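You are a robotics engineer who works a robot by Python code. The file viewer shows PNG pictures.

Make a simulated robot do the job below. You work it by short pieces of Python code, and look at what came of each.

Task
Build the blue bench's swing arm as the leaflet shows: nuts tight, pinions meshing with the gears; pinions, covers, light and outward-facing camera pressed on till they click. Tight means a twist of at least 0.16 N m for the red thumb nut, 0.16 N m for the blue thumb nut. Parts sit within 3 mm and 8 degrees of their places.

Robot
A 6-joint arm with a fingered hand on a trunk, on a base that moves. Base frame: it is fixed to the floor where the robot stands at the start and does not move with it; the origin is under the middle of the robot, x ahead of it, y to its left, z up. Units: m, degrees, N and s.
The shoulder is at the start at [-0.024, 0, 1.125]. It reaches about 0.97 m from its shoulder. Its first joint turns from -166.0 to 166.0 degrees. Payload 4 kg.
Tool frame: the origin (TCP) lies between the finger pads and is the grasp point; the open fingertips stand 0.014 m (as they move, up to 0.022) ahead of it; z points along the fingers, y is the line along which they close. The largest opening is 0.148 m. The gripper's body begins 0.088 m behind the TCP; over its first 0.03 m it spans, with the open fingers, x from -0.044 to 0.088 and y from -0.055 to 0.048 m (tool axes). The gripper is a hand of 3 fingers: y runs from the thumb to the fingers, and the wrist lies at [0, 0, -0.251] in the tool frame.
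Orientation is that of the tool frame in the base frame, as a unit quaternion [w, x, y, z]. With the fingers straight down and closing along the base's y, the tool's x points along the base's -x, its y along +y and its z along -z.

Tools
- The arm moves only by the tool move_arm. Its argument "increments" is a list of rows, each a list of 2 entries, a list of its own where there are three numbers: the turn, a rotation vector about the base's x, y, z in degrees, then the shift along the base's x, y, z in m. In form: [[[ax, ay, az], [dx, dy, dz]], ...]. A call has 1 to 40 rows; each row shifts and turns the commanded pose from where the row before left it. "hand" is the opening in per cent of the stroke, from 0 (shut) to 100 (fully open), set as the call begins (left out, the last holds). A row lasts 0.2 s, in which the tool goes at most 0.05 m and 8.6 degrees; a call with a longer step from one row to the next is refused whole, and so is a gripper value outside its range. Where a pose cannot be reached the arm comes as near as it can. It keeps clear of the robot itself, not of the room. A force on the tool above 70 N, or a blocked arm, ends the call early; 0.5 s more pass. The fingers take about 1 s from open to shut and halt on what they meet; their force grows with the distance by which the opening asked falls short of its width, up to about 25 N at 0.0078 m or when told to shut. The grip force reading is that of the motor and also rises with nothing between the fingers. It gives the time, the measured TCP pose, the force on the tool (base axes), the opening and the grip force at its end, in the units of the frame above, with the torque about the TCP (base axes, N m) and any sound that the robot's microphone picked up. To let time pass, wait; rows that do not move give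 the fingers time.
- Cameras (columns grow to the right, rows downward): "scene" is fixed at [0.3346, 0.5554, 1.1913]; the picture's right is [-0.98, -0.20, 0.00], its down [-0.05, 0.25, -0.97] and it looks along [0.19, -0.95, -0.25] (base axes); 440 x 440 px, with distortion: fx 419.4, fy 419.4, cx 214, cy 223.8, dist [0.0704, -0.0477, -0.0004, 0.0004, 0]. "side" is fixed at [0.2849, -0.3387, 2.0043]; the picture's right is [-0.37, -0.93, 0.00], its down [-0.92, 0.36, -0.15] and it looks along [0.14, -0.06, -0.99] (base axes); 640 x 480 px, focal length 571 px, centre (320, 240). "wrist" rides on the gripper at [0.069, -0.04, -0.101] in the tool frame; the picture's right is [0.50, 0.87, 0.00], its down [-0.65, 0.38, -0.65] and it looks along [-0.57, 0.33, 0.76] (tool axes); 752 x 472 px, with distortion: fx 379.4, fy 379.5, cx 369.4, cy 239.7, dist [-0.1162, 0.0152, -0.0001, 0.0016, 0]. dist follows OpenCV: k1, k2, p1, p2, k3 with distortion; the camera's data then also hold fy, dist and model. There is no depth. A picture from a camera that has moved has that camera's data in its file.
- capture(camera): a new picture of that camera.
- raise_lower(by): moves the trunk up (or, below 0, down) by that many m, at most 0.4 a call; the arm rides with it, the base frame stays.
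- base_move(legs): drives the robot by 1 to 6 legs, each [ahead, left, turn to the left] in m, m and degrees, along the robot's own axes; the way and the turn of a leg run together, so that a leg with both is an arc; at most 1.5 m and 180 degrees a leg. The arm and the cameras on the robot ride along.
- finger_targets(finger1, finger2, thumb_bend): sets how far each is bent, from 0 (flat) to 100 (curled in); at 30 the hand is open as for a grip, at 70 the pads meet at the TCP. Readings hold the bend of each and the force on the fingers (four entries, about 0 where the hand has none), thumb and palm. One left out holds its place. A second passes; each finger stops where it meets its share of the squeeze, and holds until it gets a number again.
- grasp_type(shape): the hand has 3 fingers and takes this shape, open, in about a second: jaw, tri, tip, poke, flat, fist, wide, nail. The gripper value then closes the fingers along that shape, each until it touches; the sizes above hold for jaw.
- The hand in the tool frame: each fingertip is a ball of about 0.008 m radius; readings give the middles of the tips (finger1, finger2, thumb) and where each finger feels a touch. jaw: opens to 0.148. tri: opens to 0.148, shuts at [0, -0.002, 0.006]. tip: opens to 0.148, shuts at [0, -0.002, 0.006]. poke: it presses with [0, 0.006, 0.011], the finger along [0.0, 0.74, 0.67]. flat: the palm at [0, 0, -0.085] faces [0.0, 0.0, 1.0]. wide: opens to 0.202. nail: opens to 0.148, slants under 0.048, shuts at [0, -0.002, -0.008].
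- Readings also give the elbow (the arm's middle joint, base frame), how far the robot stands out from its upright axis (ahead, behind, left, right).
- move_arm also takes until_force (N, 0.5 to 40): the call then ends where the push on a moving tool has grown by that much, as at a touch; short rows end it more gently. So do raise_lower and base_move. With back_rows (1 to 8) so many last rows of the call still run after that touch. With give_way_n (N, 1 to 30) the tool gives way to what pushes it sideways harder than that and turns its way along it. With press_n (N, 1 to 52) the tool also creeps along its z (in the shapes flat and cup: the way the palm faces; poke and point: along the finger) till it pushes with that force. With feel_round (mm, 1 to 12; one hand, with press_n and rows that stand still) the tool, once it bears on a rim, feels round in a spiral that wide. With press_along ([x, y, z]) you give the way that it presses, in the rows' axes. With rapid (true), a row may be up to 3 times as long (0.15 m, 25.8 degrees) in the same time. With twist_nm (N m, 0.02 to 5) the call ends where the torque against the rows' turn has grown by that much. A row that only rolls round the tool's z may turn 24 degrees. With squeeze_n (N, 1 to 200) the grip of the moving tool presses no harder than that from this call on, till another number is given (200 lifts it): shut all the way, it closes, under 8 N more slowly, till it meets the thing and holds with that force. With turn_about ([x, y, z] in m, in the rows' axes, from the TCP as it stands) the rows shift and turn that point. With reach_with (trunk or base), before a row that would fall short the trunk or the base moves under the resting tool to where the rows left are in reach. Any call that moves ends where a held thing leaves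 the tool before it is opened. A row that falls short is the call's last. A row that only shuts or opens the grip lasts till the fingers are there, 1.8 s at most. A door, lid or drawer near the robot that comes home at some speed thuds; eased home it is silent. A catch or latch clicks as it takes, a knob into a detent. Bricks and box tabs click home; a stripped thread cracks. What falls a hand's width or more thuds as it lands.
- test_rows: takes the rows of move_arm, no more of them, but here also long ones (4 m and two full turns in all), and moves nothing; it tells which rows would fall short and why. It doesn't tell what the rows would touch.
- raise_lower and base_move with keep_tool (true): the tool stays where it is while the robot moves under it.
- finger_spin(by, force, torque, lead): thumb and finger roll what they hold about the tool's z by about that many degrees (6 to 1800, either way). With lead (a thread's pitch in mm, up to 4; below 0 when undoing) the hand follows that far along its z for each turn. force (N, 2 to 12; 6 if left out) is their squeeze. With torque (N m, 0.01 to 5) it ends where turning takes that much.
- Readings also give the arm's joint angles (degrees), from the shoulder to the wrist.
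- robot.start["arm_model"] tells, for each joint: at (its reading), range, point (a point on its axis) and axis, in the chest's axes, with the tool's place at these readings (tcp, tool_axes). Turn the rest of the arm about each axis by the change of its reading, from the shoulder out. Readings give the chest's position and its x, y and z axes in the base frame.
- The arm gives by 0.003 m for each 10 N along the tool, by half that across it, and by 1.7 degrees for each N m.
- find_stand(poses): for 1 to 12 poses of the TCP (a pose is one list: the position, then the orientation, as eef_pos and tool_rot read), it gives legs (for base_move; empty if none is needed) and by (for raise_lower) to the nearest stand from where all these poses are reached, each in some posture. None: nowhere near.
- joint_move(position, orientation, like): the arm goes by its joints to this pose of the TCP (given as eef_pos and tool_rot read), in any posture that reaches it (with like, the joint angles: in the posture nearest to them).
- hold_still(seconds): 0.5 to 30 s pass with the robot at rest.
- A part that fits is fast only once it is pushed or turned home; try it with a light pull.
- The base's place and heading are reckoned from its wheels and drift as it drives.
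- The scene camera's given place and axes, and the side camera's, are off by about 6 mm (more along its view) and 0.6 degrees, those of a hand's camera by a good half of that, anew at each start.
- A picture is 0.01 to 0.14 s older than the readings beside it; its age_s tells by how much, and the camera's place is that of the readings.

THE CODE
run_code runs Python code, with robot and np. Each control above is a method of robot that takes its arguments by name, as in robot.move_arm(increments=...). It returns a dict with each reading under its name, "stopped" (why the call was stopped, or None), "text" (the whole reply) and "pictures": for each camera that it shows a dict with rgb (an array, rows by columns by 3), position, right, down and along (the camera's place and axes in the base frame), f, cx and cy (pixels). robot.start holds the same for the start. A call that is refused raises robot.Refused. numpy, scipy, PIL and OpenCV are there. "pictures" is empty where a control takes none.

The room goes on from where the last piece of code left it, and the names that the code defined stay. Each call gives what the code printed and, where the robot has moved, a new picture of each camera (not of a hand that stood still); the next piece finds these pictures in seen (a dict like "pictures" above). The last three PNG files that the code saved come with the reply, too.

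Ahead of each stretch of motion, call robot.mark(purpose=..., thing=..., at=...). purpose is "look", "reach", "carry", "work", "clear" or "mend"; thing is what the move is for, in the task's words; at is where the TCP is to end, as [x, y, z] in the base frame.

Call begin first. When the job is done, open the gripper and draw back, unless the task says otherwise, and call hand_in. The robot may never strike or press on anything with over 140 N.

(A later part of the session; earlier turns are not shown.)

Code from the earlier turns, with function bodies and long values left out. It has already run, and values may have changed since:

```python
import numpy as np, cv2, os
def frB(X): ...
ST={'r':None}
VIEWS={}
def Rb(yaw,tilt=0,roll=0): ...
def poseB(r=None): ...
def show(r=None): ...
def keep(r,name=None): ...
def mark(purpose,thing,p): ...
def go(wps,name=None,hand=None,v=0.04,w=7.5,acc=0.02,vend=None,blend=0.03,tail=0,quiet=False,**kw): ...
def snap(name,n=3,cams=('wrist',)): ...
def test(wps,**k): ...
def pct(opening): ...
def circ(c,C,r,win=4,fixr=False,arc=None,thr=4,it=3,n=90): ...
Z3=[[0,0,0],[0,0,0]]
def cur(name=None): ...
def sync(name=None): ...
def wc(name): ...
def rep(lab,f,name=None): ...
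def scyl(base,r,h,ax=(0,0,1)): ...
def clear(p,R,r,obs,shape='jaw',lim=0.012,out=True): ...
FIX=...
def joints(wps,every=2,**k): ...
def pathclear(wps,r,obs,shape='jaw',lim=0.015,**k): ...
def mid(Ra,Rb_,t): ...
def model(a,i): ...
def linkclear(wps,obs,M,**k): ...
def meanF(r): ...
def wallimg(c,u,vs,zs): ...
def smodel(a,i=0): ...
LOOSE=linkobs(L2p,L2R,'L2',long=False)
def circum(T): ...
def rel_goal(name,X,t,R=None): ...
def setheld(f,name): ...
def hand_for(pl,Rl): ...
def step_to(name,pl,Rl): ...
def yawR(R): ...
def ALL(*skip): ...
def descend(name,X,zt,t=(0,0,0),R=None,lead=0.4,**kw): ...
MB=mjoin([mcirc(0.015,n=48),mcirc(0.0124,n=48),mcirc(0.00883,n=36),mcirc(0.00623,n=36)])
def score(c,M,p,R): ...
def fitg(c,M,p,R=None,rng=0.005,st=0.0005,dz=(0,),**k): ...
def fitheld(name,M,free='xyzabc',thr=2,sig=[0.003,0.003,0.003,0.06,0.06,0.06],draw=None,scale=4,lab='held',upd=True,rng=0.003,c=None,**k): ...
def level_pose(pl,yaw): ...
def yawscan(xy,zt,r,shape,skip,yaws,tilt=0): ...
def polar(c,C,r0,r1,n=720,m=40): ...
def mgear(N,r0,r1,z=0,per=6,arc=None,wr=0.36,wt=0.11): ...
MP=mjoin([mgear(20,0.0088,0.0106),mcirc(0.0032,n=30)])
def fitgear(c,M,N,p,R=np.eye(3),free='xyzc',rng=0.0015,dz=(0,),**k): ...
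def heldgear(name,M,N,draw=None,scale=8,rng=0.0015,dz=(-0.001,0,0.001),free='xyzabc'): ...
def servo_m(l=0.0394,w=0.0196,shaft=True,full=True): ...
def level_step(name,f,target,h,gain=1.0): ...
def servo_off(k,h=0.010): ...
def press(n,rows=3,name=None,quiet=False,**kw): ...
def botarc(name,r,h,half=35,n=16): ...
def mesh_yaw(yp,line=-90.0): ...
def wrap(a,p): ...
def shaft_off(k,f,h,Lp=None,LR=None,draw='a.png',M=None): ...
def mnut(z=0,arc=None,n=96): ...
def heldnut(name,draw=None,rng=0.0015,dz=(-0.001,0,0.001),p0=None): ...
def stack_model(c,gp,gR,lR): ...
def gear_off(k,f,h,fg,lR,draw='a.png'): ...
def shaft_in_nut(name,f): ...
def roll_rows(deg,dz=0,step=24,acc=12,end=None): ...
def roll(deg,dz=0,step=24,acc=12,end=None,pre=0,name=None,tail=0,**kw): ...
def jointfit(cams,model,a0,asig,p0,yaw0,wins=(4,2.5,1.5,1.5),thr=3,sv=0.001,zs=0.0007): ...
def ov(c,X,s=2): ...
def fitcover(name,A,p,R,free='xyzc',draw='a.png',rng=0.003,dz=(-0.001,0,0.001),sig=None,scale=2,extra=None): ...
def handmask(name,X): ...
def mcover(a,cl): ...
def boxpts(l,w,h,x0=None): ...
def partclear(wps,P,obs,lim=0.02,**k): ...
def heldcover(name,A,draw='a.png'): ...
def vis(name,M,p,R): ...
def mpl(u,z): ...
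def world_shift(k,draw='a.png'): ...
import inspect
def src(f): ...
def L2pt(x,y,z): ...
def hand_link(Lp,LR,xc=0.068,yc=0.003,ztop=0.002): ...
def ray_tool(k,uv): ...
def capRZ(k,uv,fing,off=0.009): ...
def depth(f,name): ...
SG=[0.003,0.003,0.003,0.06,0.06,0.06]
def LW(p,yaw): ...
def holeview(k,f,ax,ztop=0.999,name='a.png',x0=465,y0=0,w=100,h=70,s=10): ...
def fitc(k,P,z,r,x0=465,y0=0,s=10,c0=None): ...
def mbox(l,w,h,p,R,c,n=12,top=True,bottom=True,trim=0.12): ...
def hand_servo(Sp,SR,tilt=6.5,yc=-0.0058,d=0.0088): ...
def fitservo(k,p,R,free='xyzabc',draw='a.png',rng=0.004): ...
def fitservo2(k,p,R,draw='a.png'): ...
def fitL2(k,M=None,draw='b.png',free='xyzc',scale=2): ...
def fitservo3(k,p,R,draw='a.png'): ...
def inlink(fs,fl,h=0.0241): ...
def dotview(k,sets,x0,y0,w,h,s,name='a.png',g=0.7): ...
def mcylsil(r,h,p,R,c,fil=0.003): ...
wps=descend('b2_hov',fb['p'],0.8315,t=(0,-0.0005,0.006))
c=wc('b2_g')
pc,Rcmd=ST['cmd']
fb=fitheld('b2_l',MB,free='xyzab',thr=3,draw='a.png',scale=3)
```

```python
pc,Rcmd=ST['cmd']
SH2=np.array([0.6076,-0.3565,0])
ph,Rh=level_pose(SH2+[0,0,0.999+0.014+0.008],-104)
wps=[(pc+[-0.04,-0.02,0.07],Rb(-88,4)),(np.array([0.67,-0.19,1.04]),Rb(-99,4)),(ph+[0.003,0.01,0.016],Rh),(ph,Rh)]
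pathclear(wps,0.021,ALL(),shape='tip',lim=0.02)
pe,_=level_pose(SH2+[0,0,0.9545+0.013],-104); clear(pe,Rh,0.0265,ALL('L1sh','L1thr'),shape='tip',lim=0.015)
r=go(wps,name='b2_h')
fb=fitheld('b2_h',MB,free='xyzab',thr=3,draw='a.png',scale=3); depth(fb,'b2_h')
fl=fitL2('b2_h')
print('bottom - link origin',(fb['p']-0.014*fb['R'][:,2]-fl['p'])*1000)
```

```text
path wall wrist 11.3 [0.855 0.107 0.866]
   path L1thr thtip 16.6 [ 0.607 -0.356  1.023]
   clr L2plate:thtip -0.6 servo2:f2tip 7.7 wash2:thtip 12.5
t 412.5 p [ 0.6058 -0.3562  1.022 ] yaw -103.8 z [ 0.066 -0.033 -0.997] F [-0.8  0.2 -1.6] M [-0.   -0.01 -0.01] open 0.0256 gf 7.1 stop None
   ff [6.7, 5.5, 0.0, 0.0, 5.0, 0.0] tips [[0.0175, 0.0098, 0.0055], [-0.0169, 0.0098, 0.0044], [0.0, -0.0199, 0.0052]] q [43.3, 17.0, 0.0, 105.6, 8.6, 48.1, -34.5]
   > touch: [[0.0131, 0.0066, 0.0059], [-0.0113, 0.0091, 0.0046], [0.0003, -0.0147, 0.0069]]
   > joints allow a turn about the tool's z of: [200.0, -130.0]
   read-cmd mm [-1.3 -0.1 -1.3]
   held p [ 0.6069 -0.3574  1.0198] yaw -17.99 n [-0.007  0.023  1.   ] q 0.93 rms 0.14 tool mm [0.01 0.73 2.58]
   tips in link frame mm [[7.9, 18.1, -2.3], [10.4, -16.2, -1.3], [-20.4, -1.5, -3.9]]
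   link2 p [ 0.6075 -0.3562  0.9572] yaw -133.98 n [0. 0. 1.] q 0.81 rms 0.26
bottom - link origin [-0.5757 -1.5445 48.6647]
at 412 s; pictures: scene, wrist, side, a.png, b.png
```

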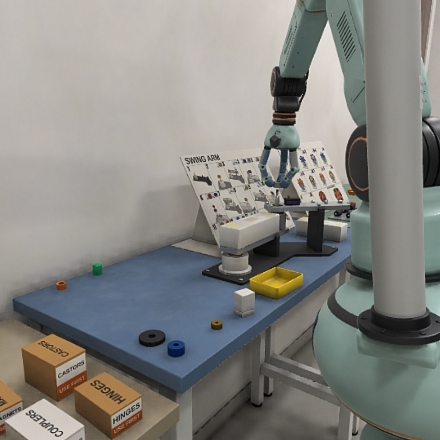

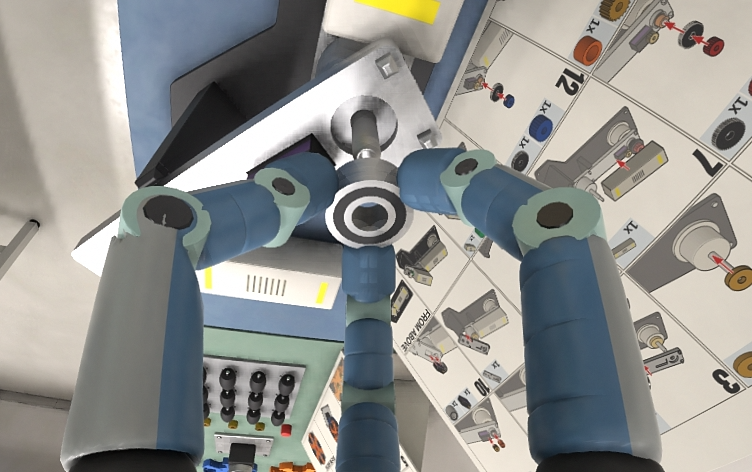

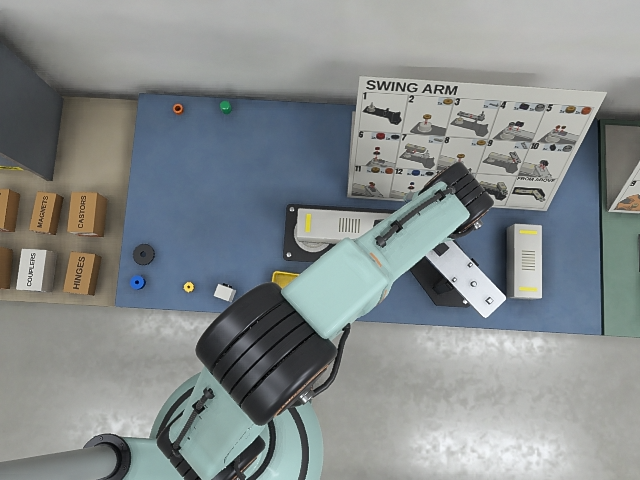

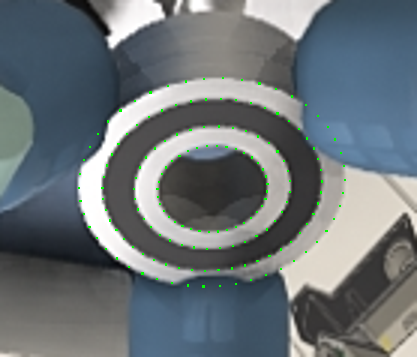

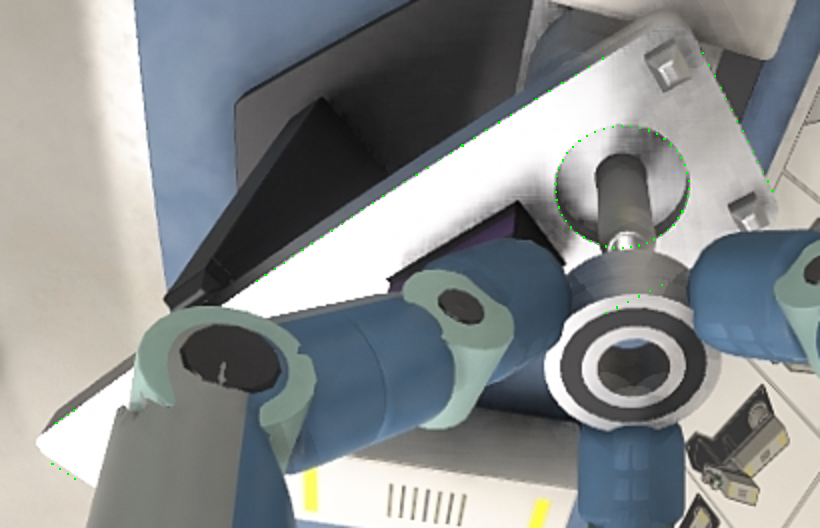

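```python
def recess(k,z=0.955):
    o=circ(wc(k),np.array([0.6076,-0.3565,z]),0.0154,win=4); print('   recess',np.round(o['C'],4),'r',round(o['r']*1000,2),'q',round(o['q'],2),'rms',round(o['rms'],2)); return o['C']
for k in ['l2_up','s2_h','s2_h2','s2_s','s2_up','b2_h']: C=recess(k)
bot=fb['p']-0.014*fb['R'][:,2]; print((bot-C)*1000)
```

```text
recess [ 0.6075 -0.3574  0.955 ] r 15.79 q 0.44 rms 0.15
   recess [ 0.6076 -0.3572  0.955 ] r 15.73 q 0.93 rms 0.19
   recess [ 0.6069 -0.3559  0.955 ] r 15.76 q 0.88 rms 0.18
   recess [ 0.6066 -0.3569  0.955 ] r 15.79 q 0.89 rms 0.18
   recess [ 0.608  -0.3576  0.955 ] r 15.72 q 0.91 rms 0.17
   recess [ 0.6079 -0.3571  0.955 ] r 15.76 q 0.86 rms 0.19
[-0.9689 -0.6908 50.8355]
at 412 s; pictures: none, as the robot has not moved
```

```python
p1,R1=level_step('b2_h',fb,np.array([0.6078,-0.3568,1.002]),0.014,gain=0.8)
r=go([(p1,R1),(p1+[0,0,-0.016],R1)],name='b2_i',until_force=2.5,v=0.005,acc=0.004,blend=0.002)
fb=fitheld('b2_i',MB,free='xyzab',thr=3,draw='a.png',scale=4); C=recess('b2_i'); print((fb['p']-0.014*fb['R'][:,2]-C)*1000)
```

```text
t 414.2 p [ 0.6081 -0.3561  1.0024] yaw -103.8 z [ 0.063 -0.018 -0.998] F [ 0.3  0.3 -0.4] M [-0.04  0.01  0.  ] open 0.026 gf 6.9 stop None
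   ff [7.5, 6.4, 0.0, 0.0, 5.0, 0.0] tips [[0.0175, 0.0098, 0.0055], [-0.0175, 0.0101, 0.0054], [0.0, -0.0199, 0.0052]] q [43.2, 19.0, 0.0, 106.1, 9.6, 46.3, -35.3]
   > touch: [[0.012, 0.0065, 0.0053], [-0.0116, 0.0092, 0.0054], [0.0016, -0.0135, 0.0058]]
   > joints allow a turn about the tool's z of: [200.0, -130.0]
   read-cmd mm [ 0.1 -0.6 -1.1]
   held p [ 0.6082 -0.3559  1.0005] yaw -17.99 n [-0.017 -0.007  1.   ] q 0.93 rms 0.17 tool mm [-0.28  0.45  2.36]
   recess [ 0.6081 -0.3563  0.955 ] r 15.68 q 0.76 rms 0.22
[ 0.3409  0.4311 31.526 ]
at 414 s; pictures: scene, wrist, side, a.png
```

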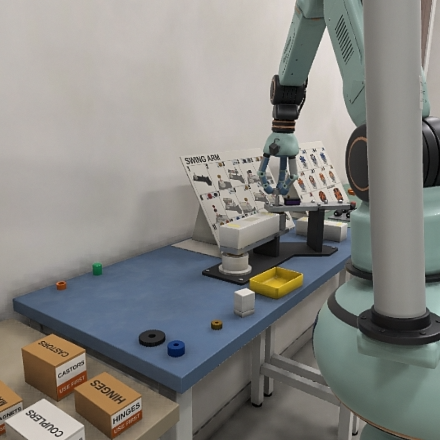

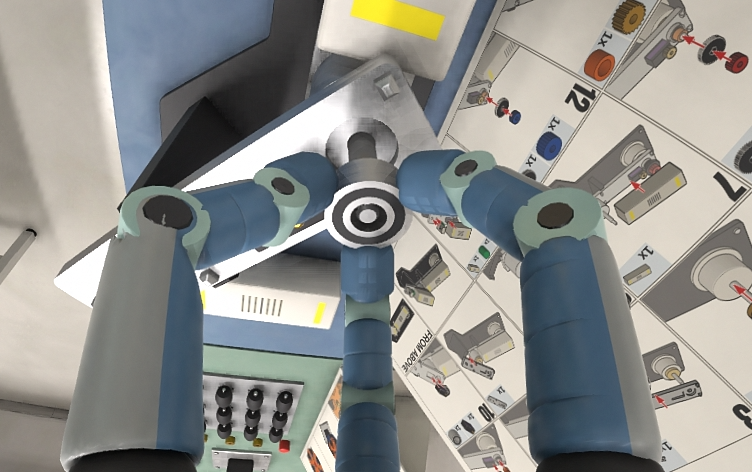

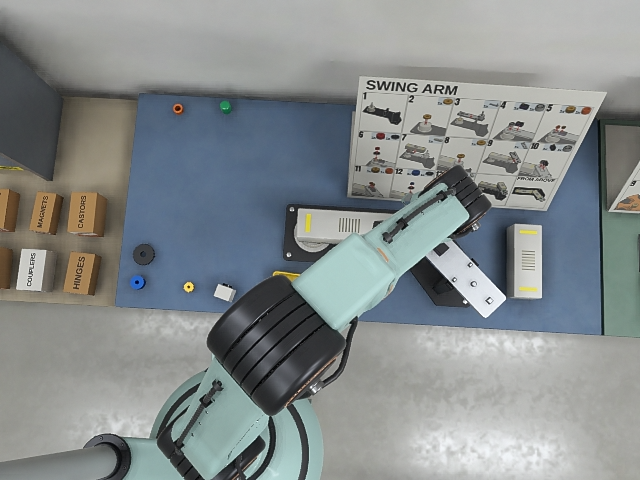

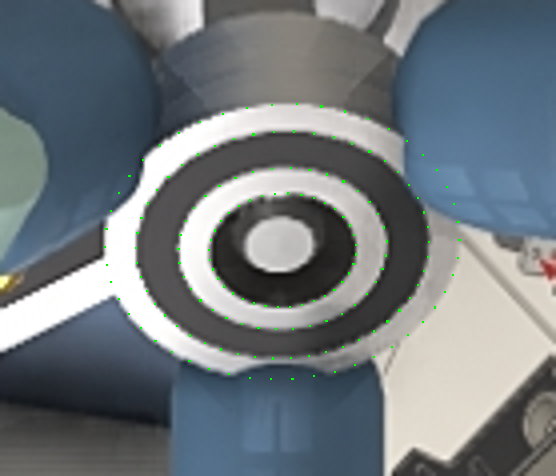

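```python
pc,Rcmd=ST['cmd']; d=np.array([-0.0002,-0.0003,0])
r=go([(pc+d+[0,0,-0.004],Rcmd),(pc+d+[0,0,-0.037],Rcmd)],name='b2_s',until_force=3,v=0.008,acc=0.004,blend=0.002)
fb=fitheld('b2_s',MB,free='xyzab',thr=3,draw='a.png',scale=4); depth(fb,'b2_s');
```

```text
t 416.4 p [ 0.6069 -0.3569  0.9718] yaw -103.8 z [ 0.063 -0.018 -0.998] F [-0.7 -0.6  1.1] M [-0.    0.08 -0.02] open 0.0265 gf 6.9 stop stopped in row 7: the force on the tool changed by as much as was asked; the commanded pose now lies on the row's line, as far along as the tool got
   ff [7.0, 5.7, 0.0, 0.1, 7.0, 0.0] tips [[0.0168, 0.0099, 0.005], [-0.0175, 0.0101, 0.0054], [0.0, -0.0199, 0.0052]] q [42.8, 21.9, 0.0, 107.5, 10.2, 42.1, -35.9]
   > touch: [[0.0129, 0.0064, 0.0049], [-0.0122, 0.008, 0.0048], [0.0008, -0.0154, 0.0077]]
   > joints allow a turn about the tool's z of: [200.0, -130.0]
   > stopped in row 7: the force on the tool changed by as much as was asked; the commanded pose now lies on the row's line, as far along as the tool got
   read-cmd mm [0. 0. 0.]
   held p [ 0.6083 -0.3558  0.9685] yaw -17.98 n [-0.012 -0.     1.   ] q 0.79 rms 0.22 tool mm [-0.26  0.36  2.27]
   tips in link frame mm [[8.4, 17.7, -2.3], [11.1, -16.5, -2.5], [-20.0, -1.2, -4.0]]
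at 416 s; pictures: scene, wrist, side, a.png
```

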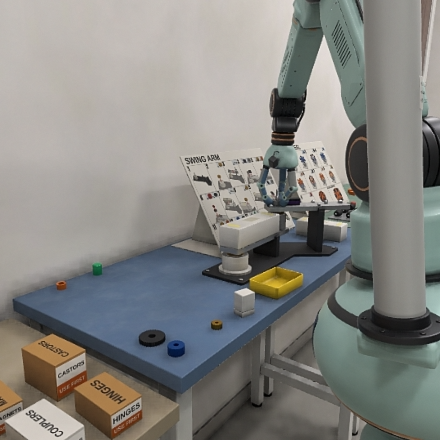

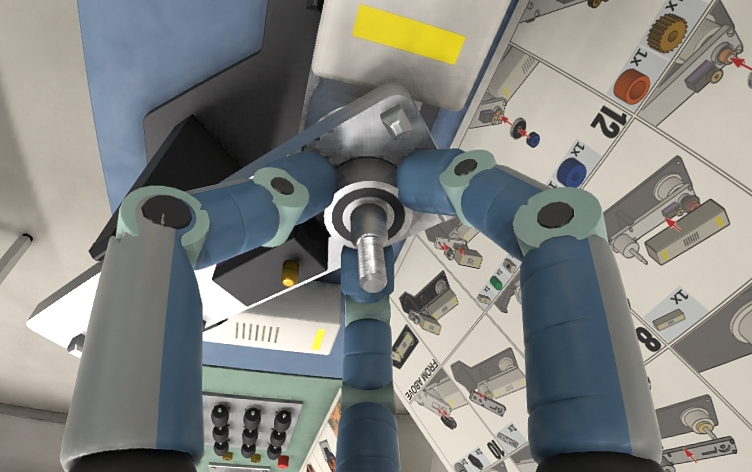

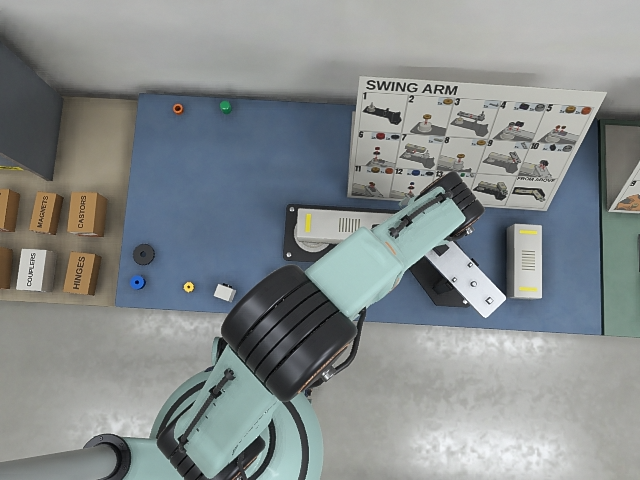

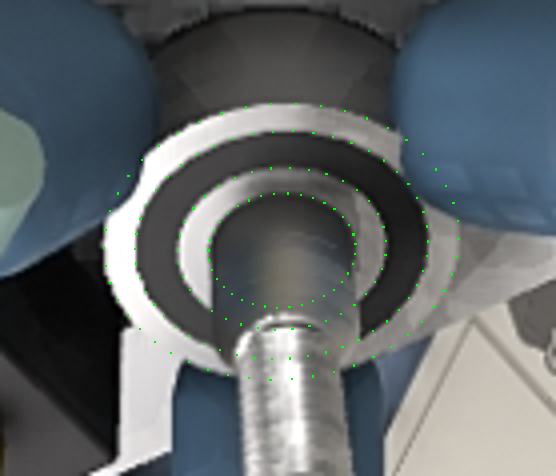

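```python
pc,Rcmd=ST['cmd']
mark('clear','bearing',pc+[0,0,0.055])
r=robot.move_arm(increments=[Z3,Z3],hand=pct(0.035)); keep(r); show(r); snap('b2_r')
c=wc('b2_r'); f_=fitg(c,MB,np.array([0.6078,-0.3563,0.9625]),np.eye(3),rng=0.002,dz=(-0.002,0,0.002,0.004,0.006),free='xyz',thr=3,draw='a.png',scale=4); rep('brg',f_,'b2_r')
for n in ['pin2','camP','blue','gearA']: print(n,[np.round(x.cell_contents,4).tolist() for x in LOOSE[n].__closure__])
for yaw in (-180,-160,-140,-120,-100,-80):
    print(yaw,end=' '); clear(np.array([0.479,0.092,0.835]),Rb(yaw),0.0225,ALL('pin2','bench'),shape='tip',lim=0.03)
```

```text
t 417.9 p [ 0.6071 -0.3567  0.9719] yaw -103.8 z [ 0.063 -0.018 -0.998] F [-0.  -0.7  0.7] M [-0.02  0.    0.01] open 0.0347 gf 0.0 stop None
   ff [0.0, 0.1, 0.0, 0.0, 0.9, 0.0] tips [[0.0215, 0.0123, 0.0058], [-0.0201, 0.0123, 0.006], [0.0001, -0.025, 0.0051]] q [42.8, 21.9, 0.0, 107.5, 10.3, 42.1, -35.9]
   > mean force: [-0.12, -0.38, 0.85]
   > touch: [-, -, [0.0001, -0.0261, 0.0134]]
   > joints allow a turn about the tool's z of: [200.0, -130.0]
   brg p [ 0.6082 -0.3559  0.9623] yaw 0.00 n [0. 0. 1.] q 0.82 rms 0.17 tool mm [-0.61 -0.27  8.64]
pin2 [[0.0, 0.0, 1.0], [0.4801, 0.092, 0.8203], 0.01, 0.0106]
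camP [[[0.9613, 0.2756, 0.0], [-0.2756, 0.9613, -0.0], [-0.0, 0.0, 1.0]], [0.467, 0.012, 0.8403], [0.013, 0.016, 0.02]]
blue [[0.0, 0.0, 1.0], [0.4822, 0.1968, 0.8203], 0.014, 0.0138]
gearA [[0.0, 0.0, 1.0], [0.5408, 0.1927, 0.8203], 0.008, 0.0226]
-180    clr 
-160    clr camP:f2mid 17.2
-140    clr camP:f2mid 6.6
-120    clr camP:f2mid 8.1
-100    clr camP:f2mid 15.5
-80    clr
at 418 s; pictures: scene, wrist, side, a.png
```

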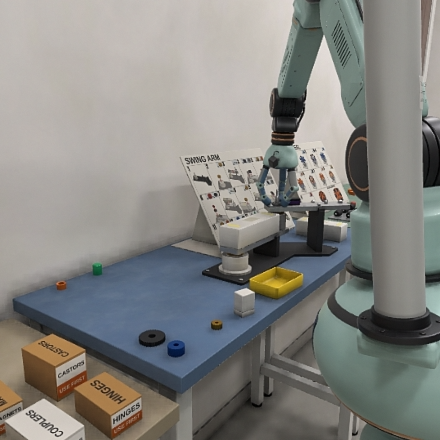

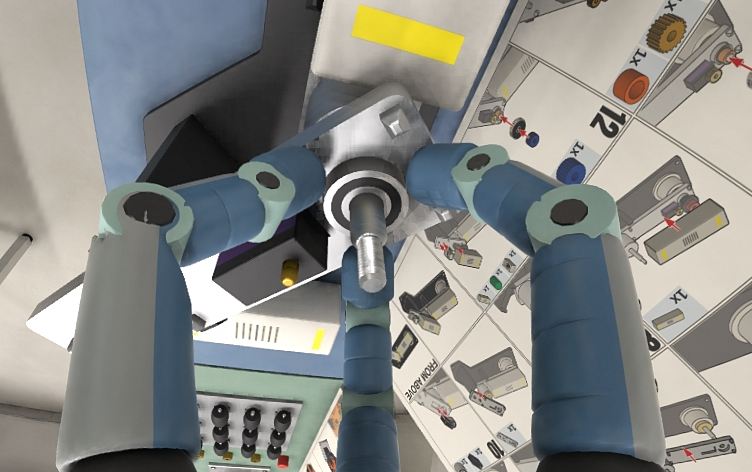

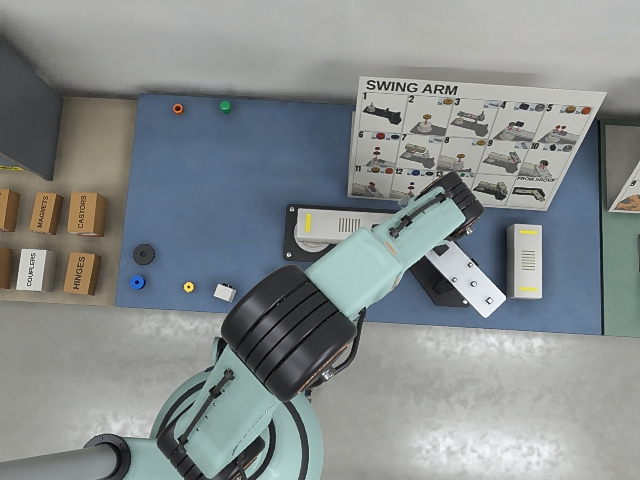

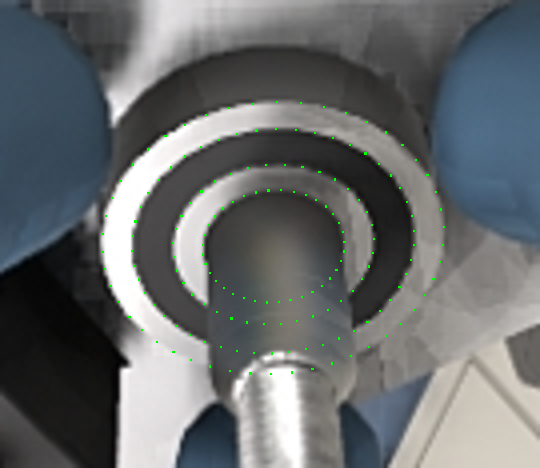

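```python
FIX['brg2']=scyl([0.6078,-0.3563,0.9545],0.015,0.008)
P2=np.array([0.4801,0.092,0.830])
pc,Rcmd=ST['cmd']; Rg=Rb(-86)
wps=[(pc+[0,0,0.035],Rcmd),(pc+[-0.002,0.004,0.06],Rb(-103,2)),(np.array([0.555,-0.17,1.03]),Rb(-96)),(np.array([0.49,0.07,0.95]),Rb(-88)),(P2+[0,0,0.06],Rg),(P2+[0,0,0.036],Rg)]
pathclear(wps,0.025,ALL('L2plate','brg2'),shape='tip',lim=0.015); test(wps)
r=go(wps[:2],v=0.03,acc=0.01,vend=0.02) if False else None
mark('reach','pinion',P2+[0,0,0.005])
r=go(wps,name='p2_hov',hand=pct(0.030),blend=0.02)
c=wc('p2_hov')
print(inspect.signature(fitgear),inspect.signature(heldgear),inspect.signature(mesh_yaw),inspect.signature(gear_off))
fp=fitgear(c,MP,20,P2,np.eye(3)); rep('pinion',fp,'p2_hov')
```

```text
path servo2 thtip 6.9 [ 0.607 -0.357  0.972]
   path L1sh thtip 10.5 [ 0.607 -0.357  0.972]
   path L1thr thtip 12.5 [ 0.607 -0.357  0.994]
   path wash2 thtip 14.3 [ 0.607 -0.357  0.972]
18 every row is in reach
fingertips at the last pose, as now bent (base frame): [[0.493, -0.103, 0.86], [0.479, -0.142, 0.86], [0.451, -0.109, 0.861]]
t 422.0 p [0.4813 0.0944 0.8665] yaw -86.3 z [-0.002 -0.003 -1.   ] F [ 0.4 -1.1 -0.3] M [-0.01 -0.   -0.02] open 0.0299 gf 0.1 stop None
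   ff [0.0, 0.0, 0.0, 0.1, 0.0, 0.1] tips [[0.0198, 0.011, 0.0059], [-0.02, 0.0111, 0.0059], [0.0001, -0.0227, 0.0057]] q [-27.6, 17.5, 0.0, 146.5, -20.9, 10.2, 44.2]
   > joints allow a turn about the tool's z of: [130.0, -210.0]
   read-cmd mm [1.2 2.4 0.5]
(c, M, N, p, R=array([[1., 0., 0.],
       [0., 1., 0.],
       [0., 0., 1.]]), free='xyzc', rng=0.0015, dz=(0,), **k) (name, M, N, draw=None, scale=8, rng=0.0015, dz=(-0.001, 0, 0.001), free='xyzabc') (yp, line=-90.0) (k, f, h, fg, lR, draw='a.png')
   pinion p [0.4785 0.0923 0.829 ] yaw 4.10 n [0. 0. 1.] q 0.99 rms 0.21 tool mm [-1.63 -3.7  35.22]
at 422 s; pictures: scene, wrist, side
```

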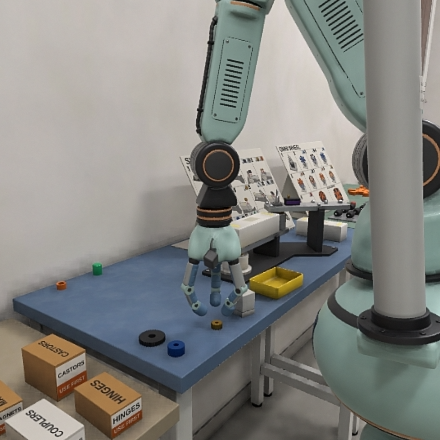

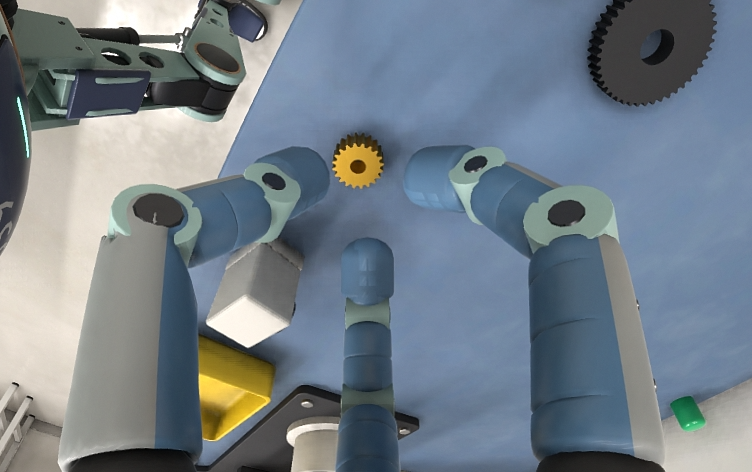

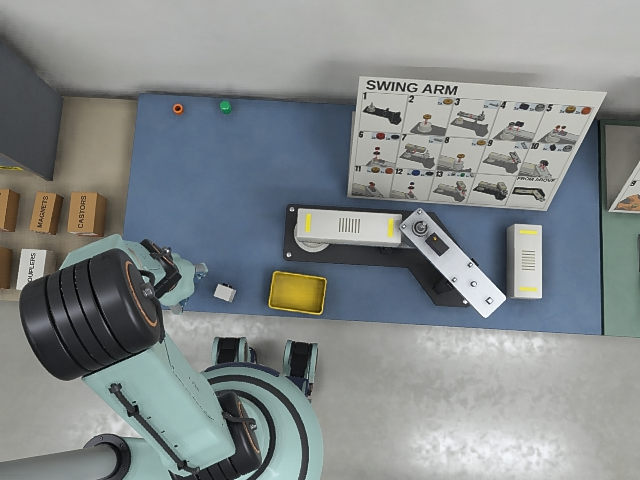

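```python
fp=fitgear(c,MP,20,fp['p'],np.eye(3),free='xyzc',rng=0.001,dz=(-0.001,0,0.001)); rep('pinion',fp,'p2_hov')
wps=descend('p2_hov',fp['p'],0.831,t=(0,0,0.006))
test(wps)
r=go(wps,name='p2_dn',until_force=2.5,v=0.01,acc=0.01)
c=wc('p2_dn'); fp=fitgear(c,MP,20,fp['p'],np.eye(3),free='xyzc',rng=0.002,dz=(-0.001,0,0.001),draw='a.png',scale=6); rep('pinion',fp,'p2_dn'); depth(fp,'p2_dn');
```

```text
pinion p [0.4785 0.0923 0.829 ] yaw 4.10 n [0. 0. 1.] q 0.99 rms 0.21 tool mm [-1.63 -3.69 35.22]
3 would fall short: row 1 (row 1: joint 3 at its end (1 is at the shoulder); short by 0.01 m and 0.0 degrees; the last pose is in reach with the trunk moved by -0.05 m; with reach_with the robot looks for a place from which the rows are in reach)
fingertips at the last pose, as now bent (base frame): [[0.488, -0.104, 0.827], [0.474, -0.141, 0.827], [0.449, -0.11, 0.827]]
t 422.8 p [0.4811 0.0922 0.8602] yaw -86.3 z [-0.002 -0.003 -1.   ] F [0.2 0.1 0. ] M [0.02 0.05 0.  ] open 0.0299 gf 0.1 stop None
   ff [0.0, 0.0, 0.0, 0.0, 0.1, 0.0] tips [[0.0198, 0.011, 0.0059], [-0.02, 0.0111, 0.0059], [0.0001, -0.0227, 0.0057]] q [-27.4, 18.5, 0.0, 146.7, -23.5, 9.1, 46.7]
   > out of reach, approached as far as the arm can: row 2 (row 2: joint 3 at its end (1 is at the shoulder); short by 0.009 m and 0.0 degrees)
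   > joints allow a turn about the tool's z of: [130.0, -220.0]
   read-cmd mm [ 4.6  2.2 27.4]
   pinion p [0.477  0.0918 0.83  ] yaw 3.99 n [0. 0. 1.] q 0.99 rms 0.24 tool mm [-0.91 -2.94 29.93]
   tips in link frame mm [[14.1, 20.7, 23.9], [14.1, -19.1, 24.0], [-19.7, 1.2, 24.3]]
at 423 s; pictures: scene, wrist, side, a.png
```

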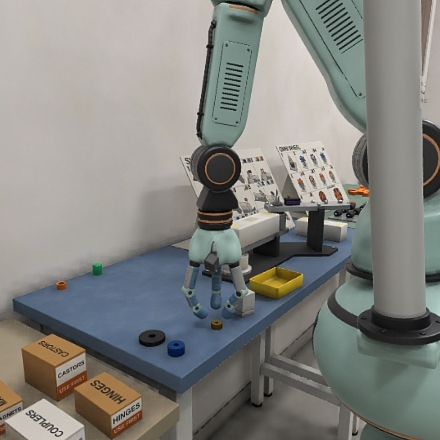

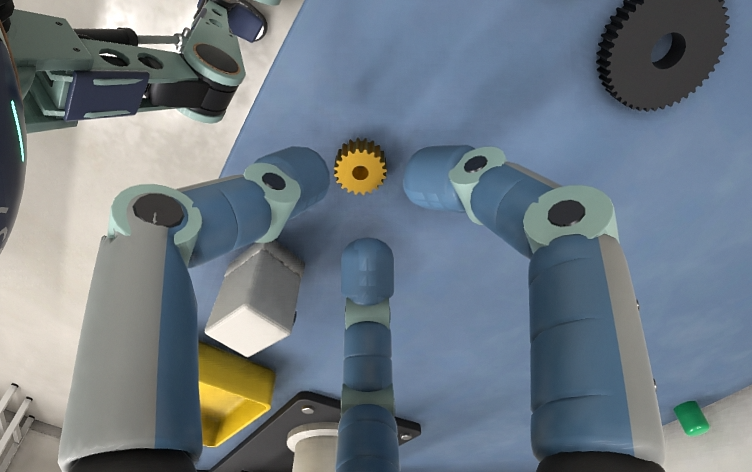

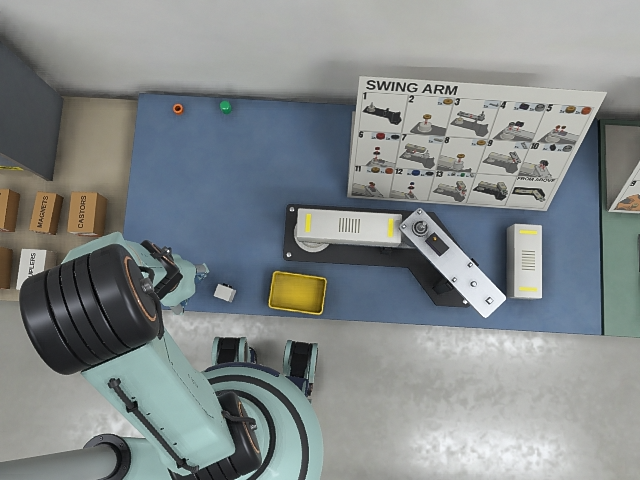

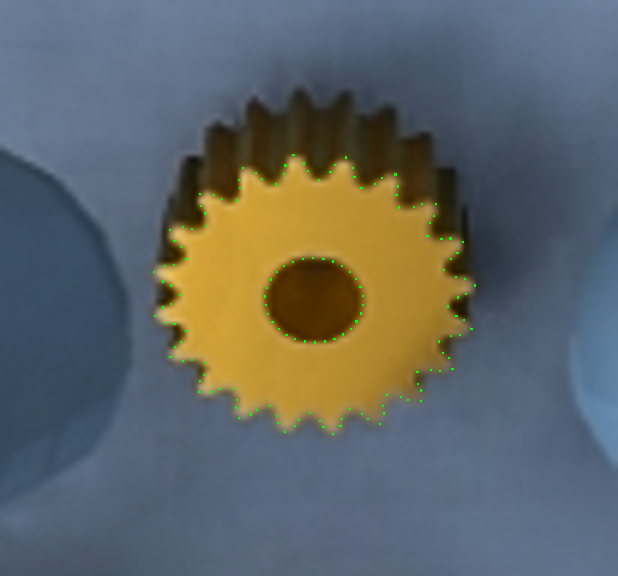

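```python
from scipy.spatial.transform import Rotation as Rot
def pose7(p,R):
    Mb=np.array([frB(e) for e in np.eye(3)]).T
    q=Rot.from_matrix(Mb@R).as_quat(); return list(map(float,np.array(frB(p))))+[float(q[3]),float(q[0]),float(q[1]),float(q[2])]
print(pose7(*poseB()), ST['r']['eef_pos'],ST['r']['tool_rot'])
for lab,P in [('pin',[(np.array([0.477,0.092,0.832]),Rb(-86))]),('cam',[(np.array([0.467,0.012,0.85]),Rb(-100))]),('cam2',[(np.array([0.467,0.012,0.85]),Rb(-100)),(np.array([0.467,0.012,0.90]),Rb(-100)),(np.array([0.477,0.092,0.832]),Rb(-86))])]:
    r_=robot.find_stand(poses=[pose7(*x) for x in P]); print(lab,r_['text'][:300])
print(ST['r']['trunk travel left (down, up)'],ST['r']['chest position'],ST['r']['chest axes'], robot.start['trunk travel left (down, up)'], robot.start['chest position'], robot.start['chest axes'])
```

```text
[0.4751, -0.1192, 0.8602, 0.0, 0.82506023159544, 0.5650412495168771, -0.0020001460159889454] [0.4751, -0.1192, 0.8602] [0.0, 0.825, 0.565, -0.002]
pin legs: []
by: 0.0
cam legs: [[-0.075, 0.0, 0.0]]
by: 0.0
cam2 legs: [[-0.075, 0.0, 0.0]]
by: 0.0
[-0.275, 0.042] [0.1689, -0.1181, 1.1288] [[0.8996, -0.4162, -0.1321], [0.4199, 0.9076, 0.0001], [0.1199, -0.0555, 0.9912]] [-0.275, 0.042] [-0.0537, -0.0005, 1.1295] [[0.9912, 0.0, -0.1322], [0.0, 1.0, 0.0], [0.1322, 0.0, 0.9912]]
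at 423 s; pictures: scene, wrist, side
```

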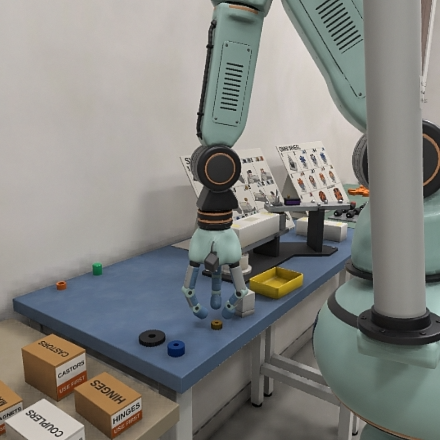

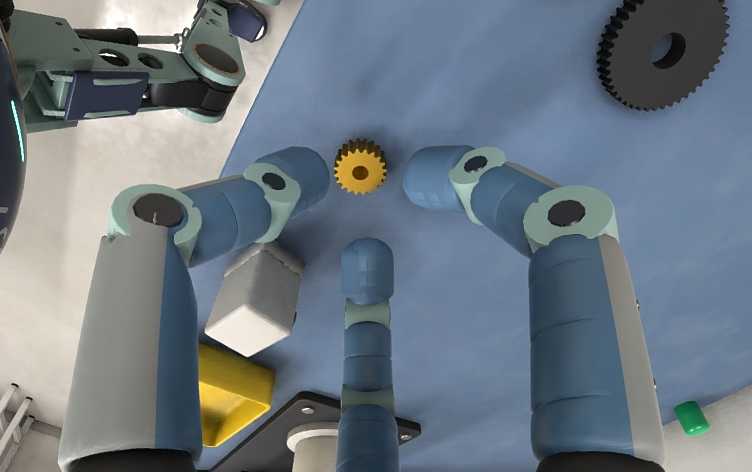

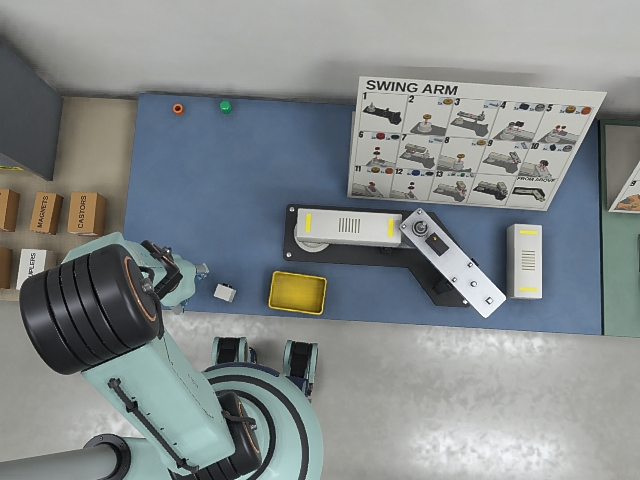

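```python
sync('p2_dn'); print(ST['cmd'][0], cur('p2_dn')[0], poseB()[0])
def lean(az,deg):
    "turn that moves the wrist (above the TCP) towards the azimuth az"
    a=np.radians(az); return Rot.from_rotvec(np.radians(deg)*np.array([-np.sin(a),np.cos(a),0])).as_matrix()
p0,R0=cur('p2_dn'); pc,Rcmd=ST['cmd']
for dg in (0.8,1.3):
    Rg=lean(28,dg)@Rb(-86); g=np.array([fp['p'][0],fp['p'][1],0])-Rg@np.array([0,0,0.006]); g[2]=0.831; d=g-p0; Rn=Rg@R0.T@Rcmd
    wps=[(pc+d*[1,1,0.5],Rn),(pc+d,Rn)]; print(dg,d*1000,Rg[:,2]); test(wps,v=0.01,acc=0.01)
```

```text
[0.48  0.093 0.86 ] [0.48  0.093 0.86 ] [0.4811 0.0922 0.8602]
0.8 [ -2.9235  -1.1731 -28.9562] [-0.0123 -0.0066 -0.9999]
4 every row is in reach
fingertips at the last pose, as now bent (base frame): [[0.489, -0.103, 0.825], [0.475, -0.141, 0.825], [0.451, -0.11, 0.825]]
1.3 [ -2.8773  -1.1485 -28.9562] [-0.02   -0.0107 -0.9997]
4 every row is in reach
fingertips at the last pose, as now bent (base frame): [[0.489, -0.103, 0.825], [0.475, -0.141, 0.825], [0.45, -0.11, 0.825]]
at 423 s; pictures: scene, wrist, side
```

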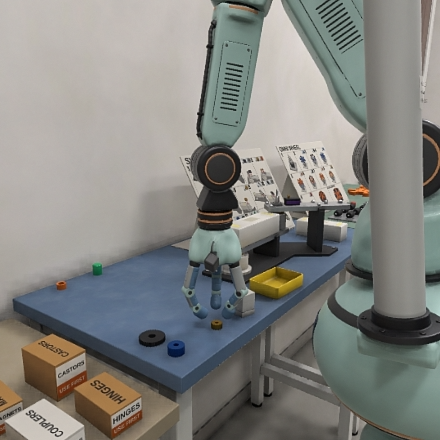

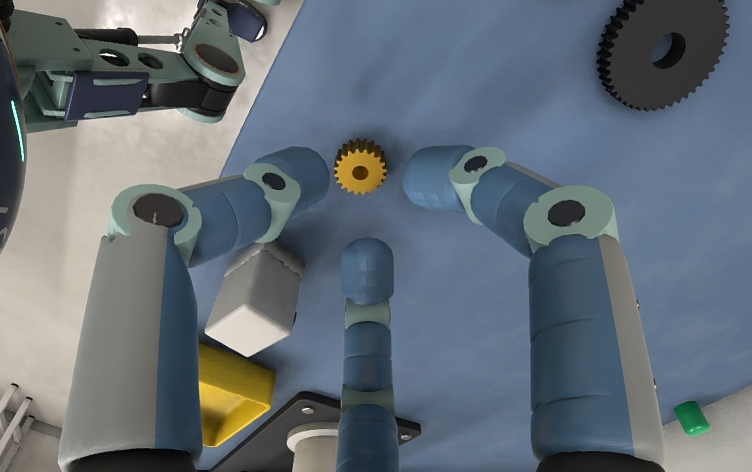

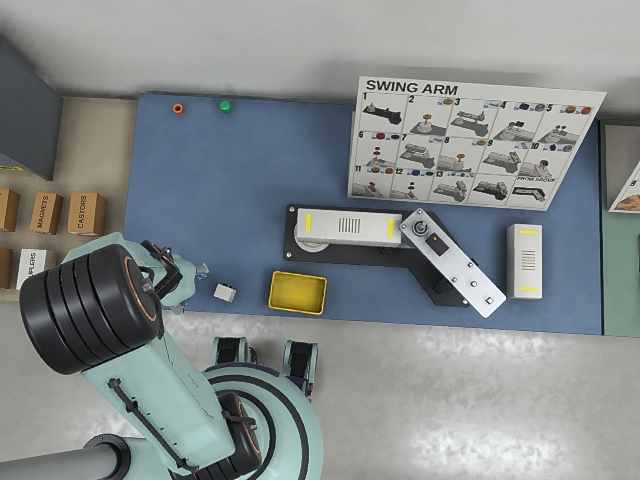

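```python
r=go(wps,name='p2_dn',until_force=2.5,v=0.01,acc=0.01)
c=wc('p2_dn'); fp=fitgear(c,MP,20,fp['p'],np.eye(3),free='xyzc',rng=0.002,dz=(-0.001,0,0.001),draw='a.png',scale=6); rep('pinion',fp,'p2_dn'); depth(fp,'p2_dn');
```

```text
t 424.6 p [0.4782 0.0904 0.8356] yaw -85.6 z [-0.019 -0.009 -1.   ] F [0.2 0.1 0. ] M [ 0.02 -0.04  0.01] open 0.0302 gf 0.0 stop stopped in row 4: the force on the tool changed by as much as was asked; the commanded pose now lies on the row's line, as far along as the tool got
   ff [0.1, 0.3, 0.0, 0.0, 0.1, 0.0] tips [[0.0196, 0.0116, 0.0054], [-0.02, 0.0113, 0.0059], [0.0001, -0.0227, 0.0057]] q [-27.0, 23.7, 0.0, 146.0, -36.2, 5.8, 58.6]
   > touch: [-, [-0.0154, 0.015, 0.0144], -]
   > joints allow a turn about the tool's z of: [120.0, -240.0]
   > stopped in row 4: the force on the tool changed by as much as was asked; the commanded pose now lies on the row's line, as far along as the tool got
   read-cmd mm [0. 0. 0.]
   pinion p [0.4777 0.092  0.8307] yaw 4.04 n [0. 0. 1.] q 0.99 rms 0.24 tool mm [ 0.09 -0.97  5.54]
   tips in link frame mm [[12.5, 19.6, -0.2], [12.4, -20.0, -0.4], [-21.7, -0.1, 0.2]]
at 425 s; pictures: scene, wrist, side, a.png
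```

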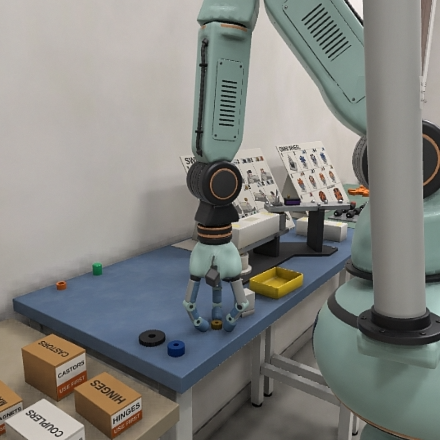

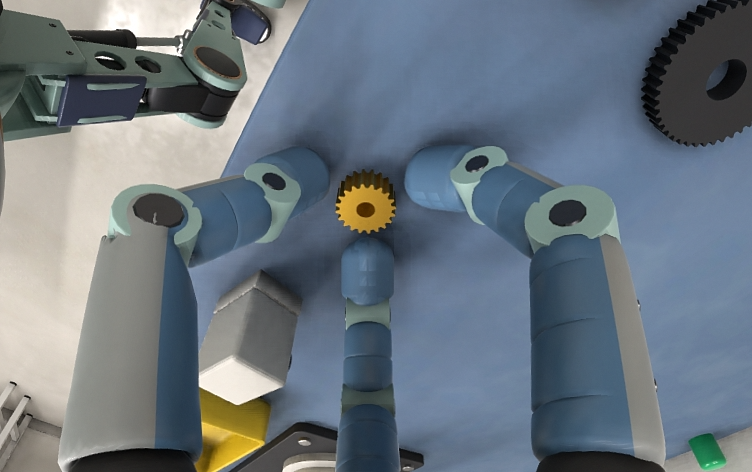

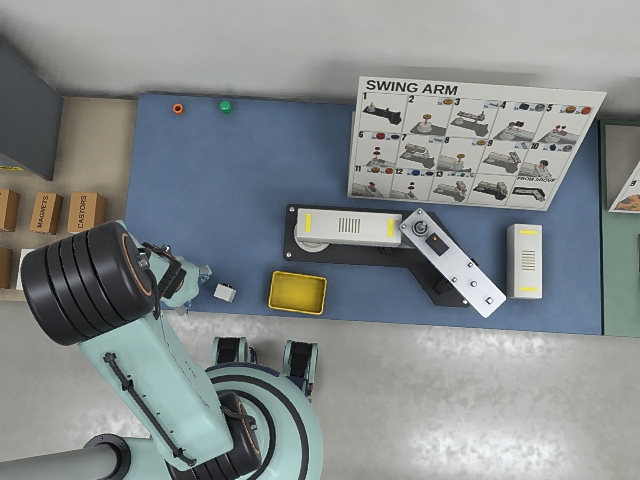

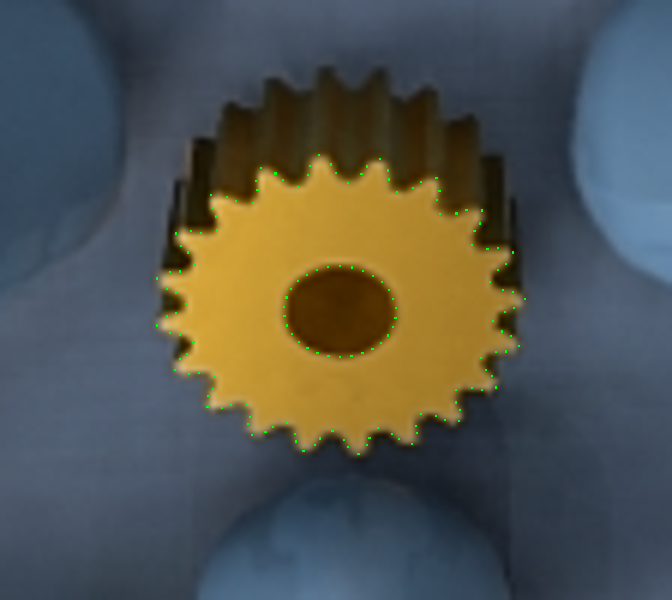

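```python
for k in ['p2','p3','p4','p5','p6','p7','p8','p9']:
    p_,R_=cur(k); f_=fitgear(wc(k),MP,20,p_+R_@np.array([0,0,0.003]),np.eye(3),free='xyzc',rng=0.003,dz=(-0.002,0,0.002)); rep(k,f_,k); T=np.array(VIEWS[k]['tips'])*1000; print('       tips z',np.round(T[:,2],1),np.round(p_,4))
```

```text
p2 p [0.4744 0.1422 0.8293] yaw 0.24 n [0. 0. 1.] q 1.00 rms 0.22 tool mm [ 0.72 -0.1   4.99]
       tips z [6.1 4.8 5.9] [0.4744 0.1415 0.8343]
   p3 p [0.473  0.1433 0.8305] yaw 0.67 n [0. 0. 1.] q 0.69 rms 0.24 tool mm [ 0.49 -1.09  3.61]
       tips z [4.3 4.6 4.4] [0.4741 0.1427 0.8341]
   p4 p [0.4714 0.1432 0.829 ] yaw 0.51 n [0. 0. 1.] q 0.74 rms 0.25 tool mm [ 0.58 -0.23  2.71]
       tips z [3.6 4.6 3.3] [0.4716 0.1427 0.8317]
   p5 p [0.4722 0.1437 0.8524] yaw 1.08 n [0. 0. 1.] q 0.67 rms 0.29 tool mm [ 1.35 -1.32  2.55]
       tips z [4.3 4.9 5.4] [0.4734 0.1423 0.855 ]
   p6 p [ 0.6089 -0.1898  0.9341] yaw -7.66 n [0. 0. 1.] q 0.61 rms 0.27 tool mm [-0.02 -0.78  4.62]
       tips z [4.3 3.9 5.4] [ 0.6096 -0.1904  0.9387]
   p7 p [ 0.6069 -0.1869  0.9312] yaw -8.26 n [0. 0. 1.] q 0.59 rms 0.29 tool mm [ 0.35 -1.06  3.98]
       tips z [4.3 3.9 5.4] [ 0.6077 -0.1878  0.9351]
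   p8 p [ 0.6074 -0.1874  0.9219] yaw -7.70 n [0. 0. 1.] q 0.65 rms 0.32 tool mm [ 0.85 -1.    3.19]
       tips z [4.3 3.9 5.4] [ 0.6079 -0.1887  0.925 ]
   p9 p [ 0.6074 -0.1861  0.9194] yaw -8.17 n [0. 0. 1.] q 0.55 rms 0.26 tool mm [ 1.22 -1.    1.31]
       tips z [2.3 2.6 3.8] [ 0.6077 -0.1877  0.9206]
at 425 s; pictures: none, as the robot has not moved
```

```python
r=press(3,rows=2)
r=press(6,rows=8,name='p2_g',hand=0,squeeze_n=6)
c=wc('p2_g'); fp=fitgear(c,MP,20,fp['p'],np.eye(3),free='xyzc',rng=0.002,dz=(-0.001,0,0.001),draw='a.png',scale=6); rep('pinion',fp,'p2_g'); depth(fp,'p2_g');
```

```text
t 425.2 p [0.4782 0.0904 0.8354] yaw -85.7 z [-0.019 -0.009 -1.   ] F [ 0.  -0.1  2.6] M [-0.03 -0.08  0.  ] open 0.0302 gf 0.1 stop None
   ff [0.7, 2.0, 0.1, 0.0, 0.1, 0.0] tips [[0.0196, 0.0116, 0.0054], [-0.0196, 0.0105, 0.0064], [0.0001, -0.0227, 0.0057]] q [-27.0, 23.8, 0.0, 146.0, -36.6, 5.8, 59.0]
   > mean force: [-0.16, -0.51, 2.03]
   > touch: [[0.0167, 0.0145, 0.0148], [-0.0158, 0.0152, 0.0153], -]
   > joints allow a turn about the tool's z of: [120.0, -240.0]
t 427.9 p [0.4793 0.0914 0.8349] yaw -85.7 z [-0.017 -0.009 -1.   ] F [ 1.7 -0.1  8.1] M [-0.01 -0.05  0.03] open 0.0151 gf 6.2 stop None
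   ff [7.1, 10.2, 0.1, 0.0, 7.2, 0.0] tips [[0.0129, 0.0079, 0.0044], [-0.0118, 0.0071, 0.0056], [0.001, -0.0145, 0.0063]] q [-27.0, 24.0, 0.0, 146.0, -38.5, 5.6, 61.0]
   > mean force: [0.35, -1.03, 5.17]
   > touch: [[0.0088, 0.0074, 0.0068], [-0.0079, 0.0064, 0.0093], [0.0, -0.0094, 0.0073]]
   > joints allow a turn about the tool's z of: [120.0, -240.0]
   pinion p [0.4793 0.0923 0.8292] yaw 5.20 n [0. 0. 1.] q 0.65 rms 0.25 tool mm [0.44 0.13 4.15]
   tips in link frame mm [[8.0, 12.3, -0.5], [6.8, -12.4, -1.5], [-14.7, 0.8, -1.9]]
at 428 s; pictures: scene, wrist, side, a.png
```

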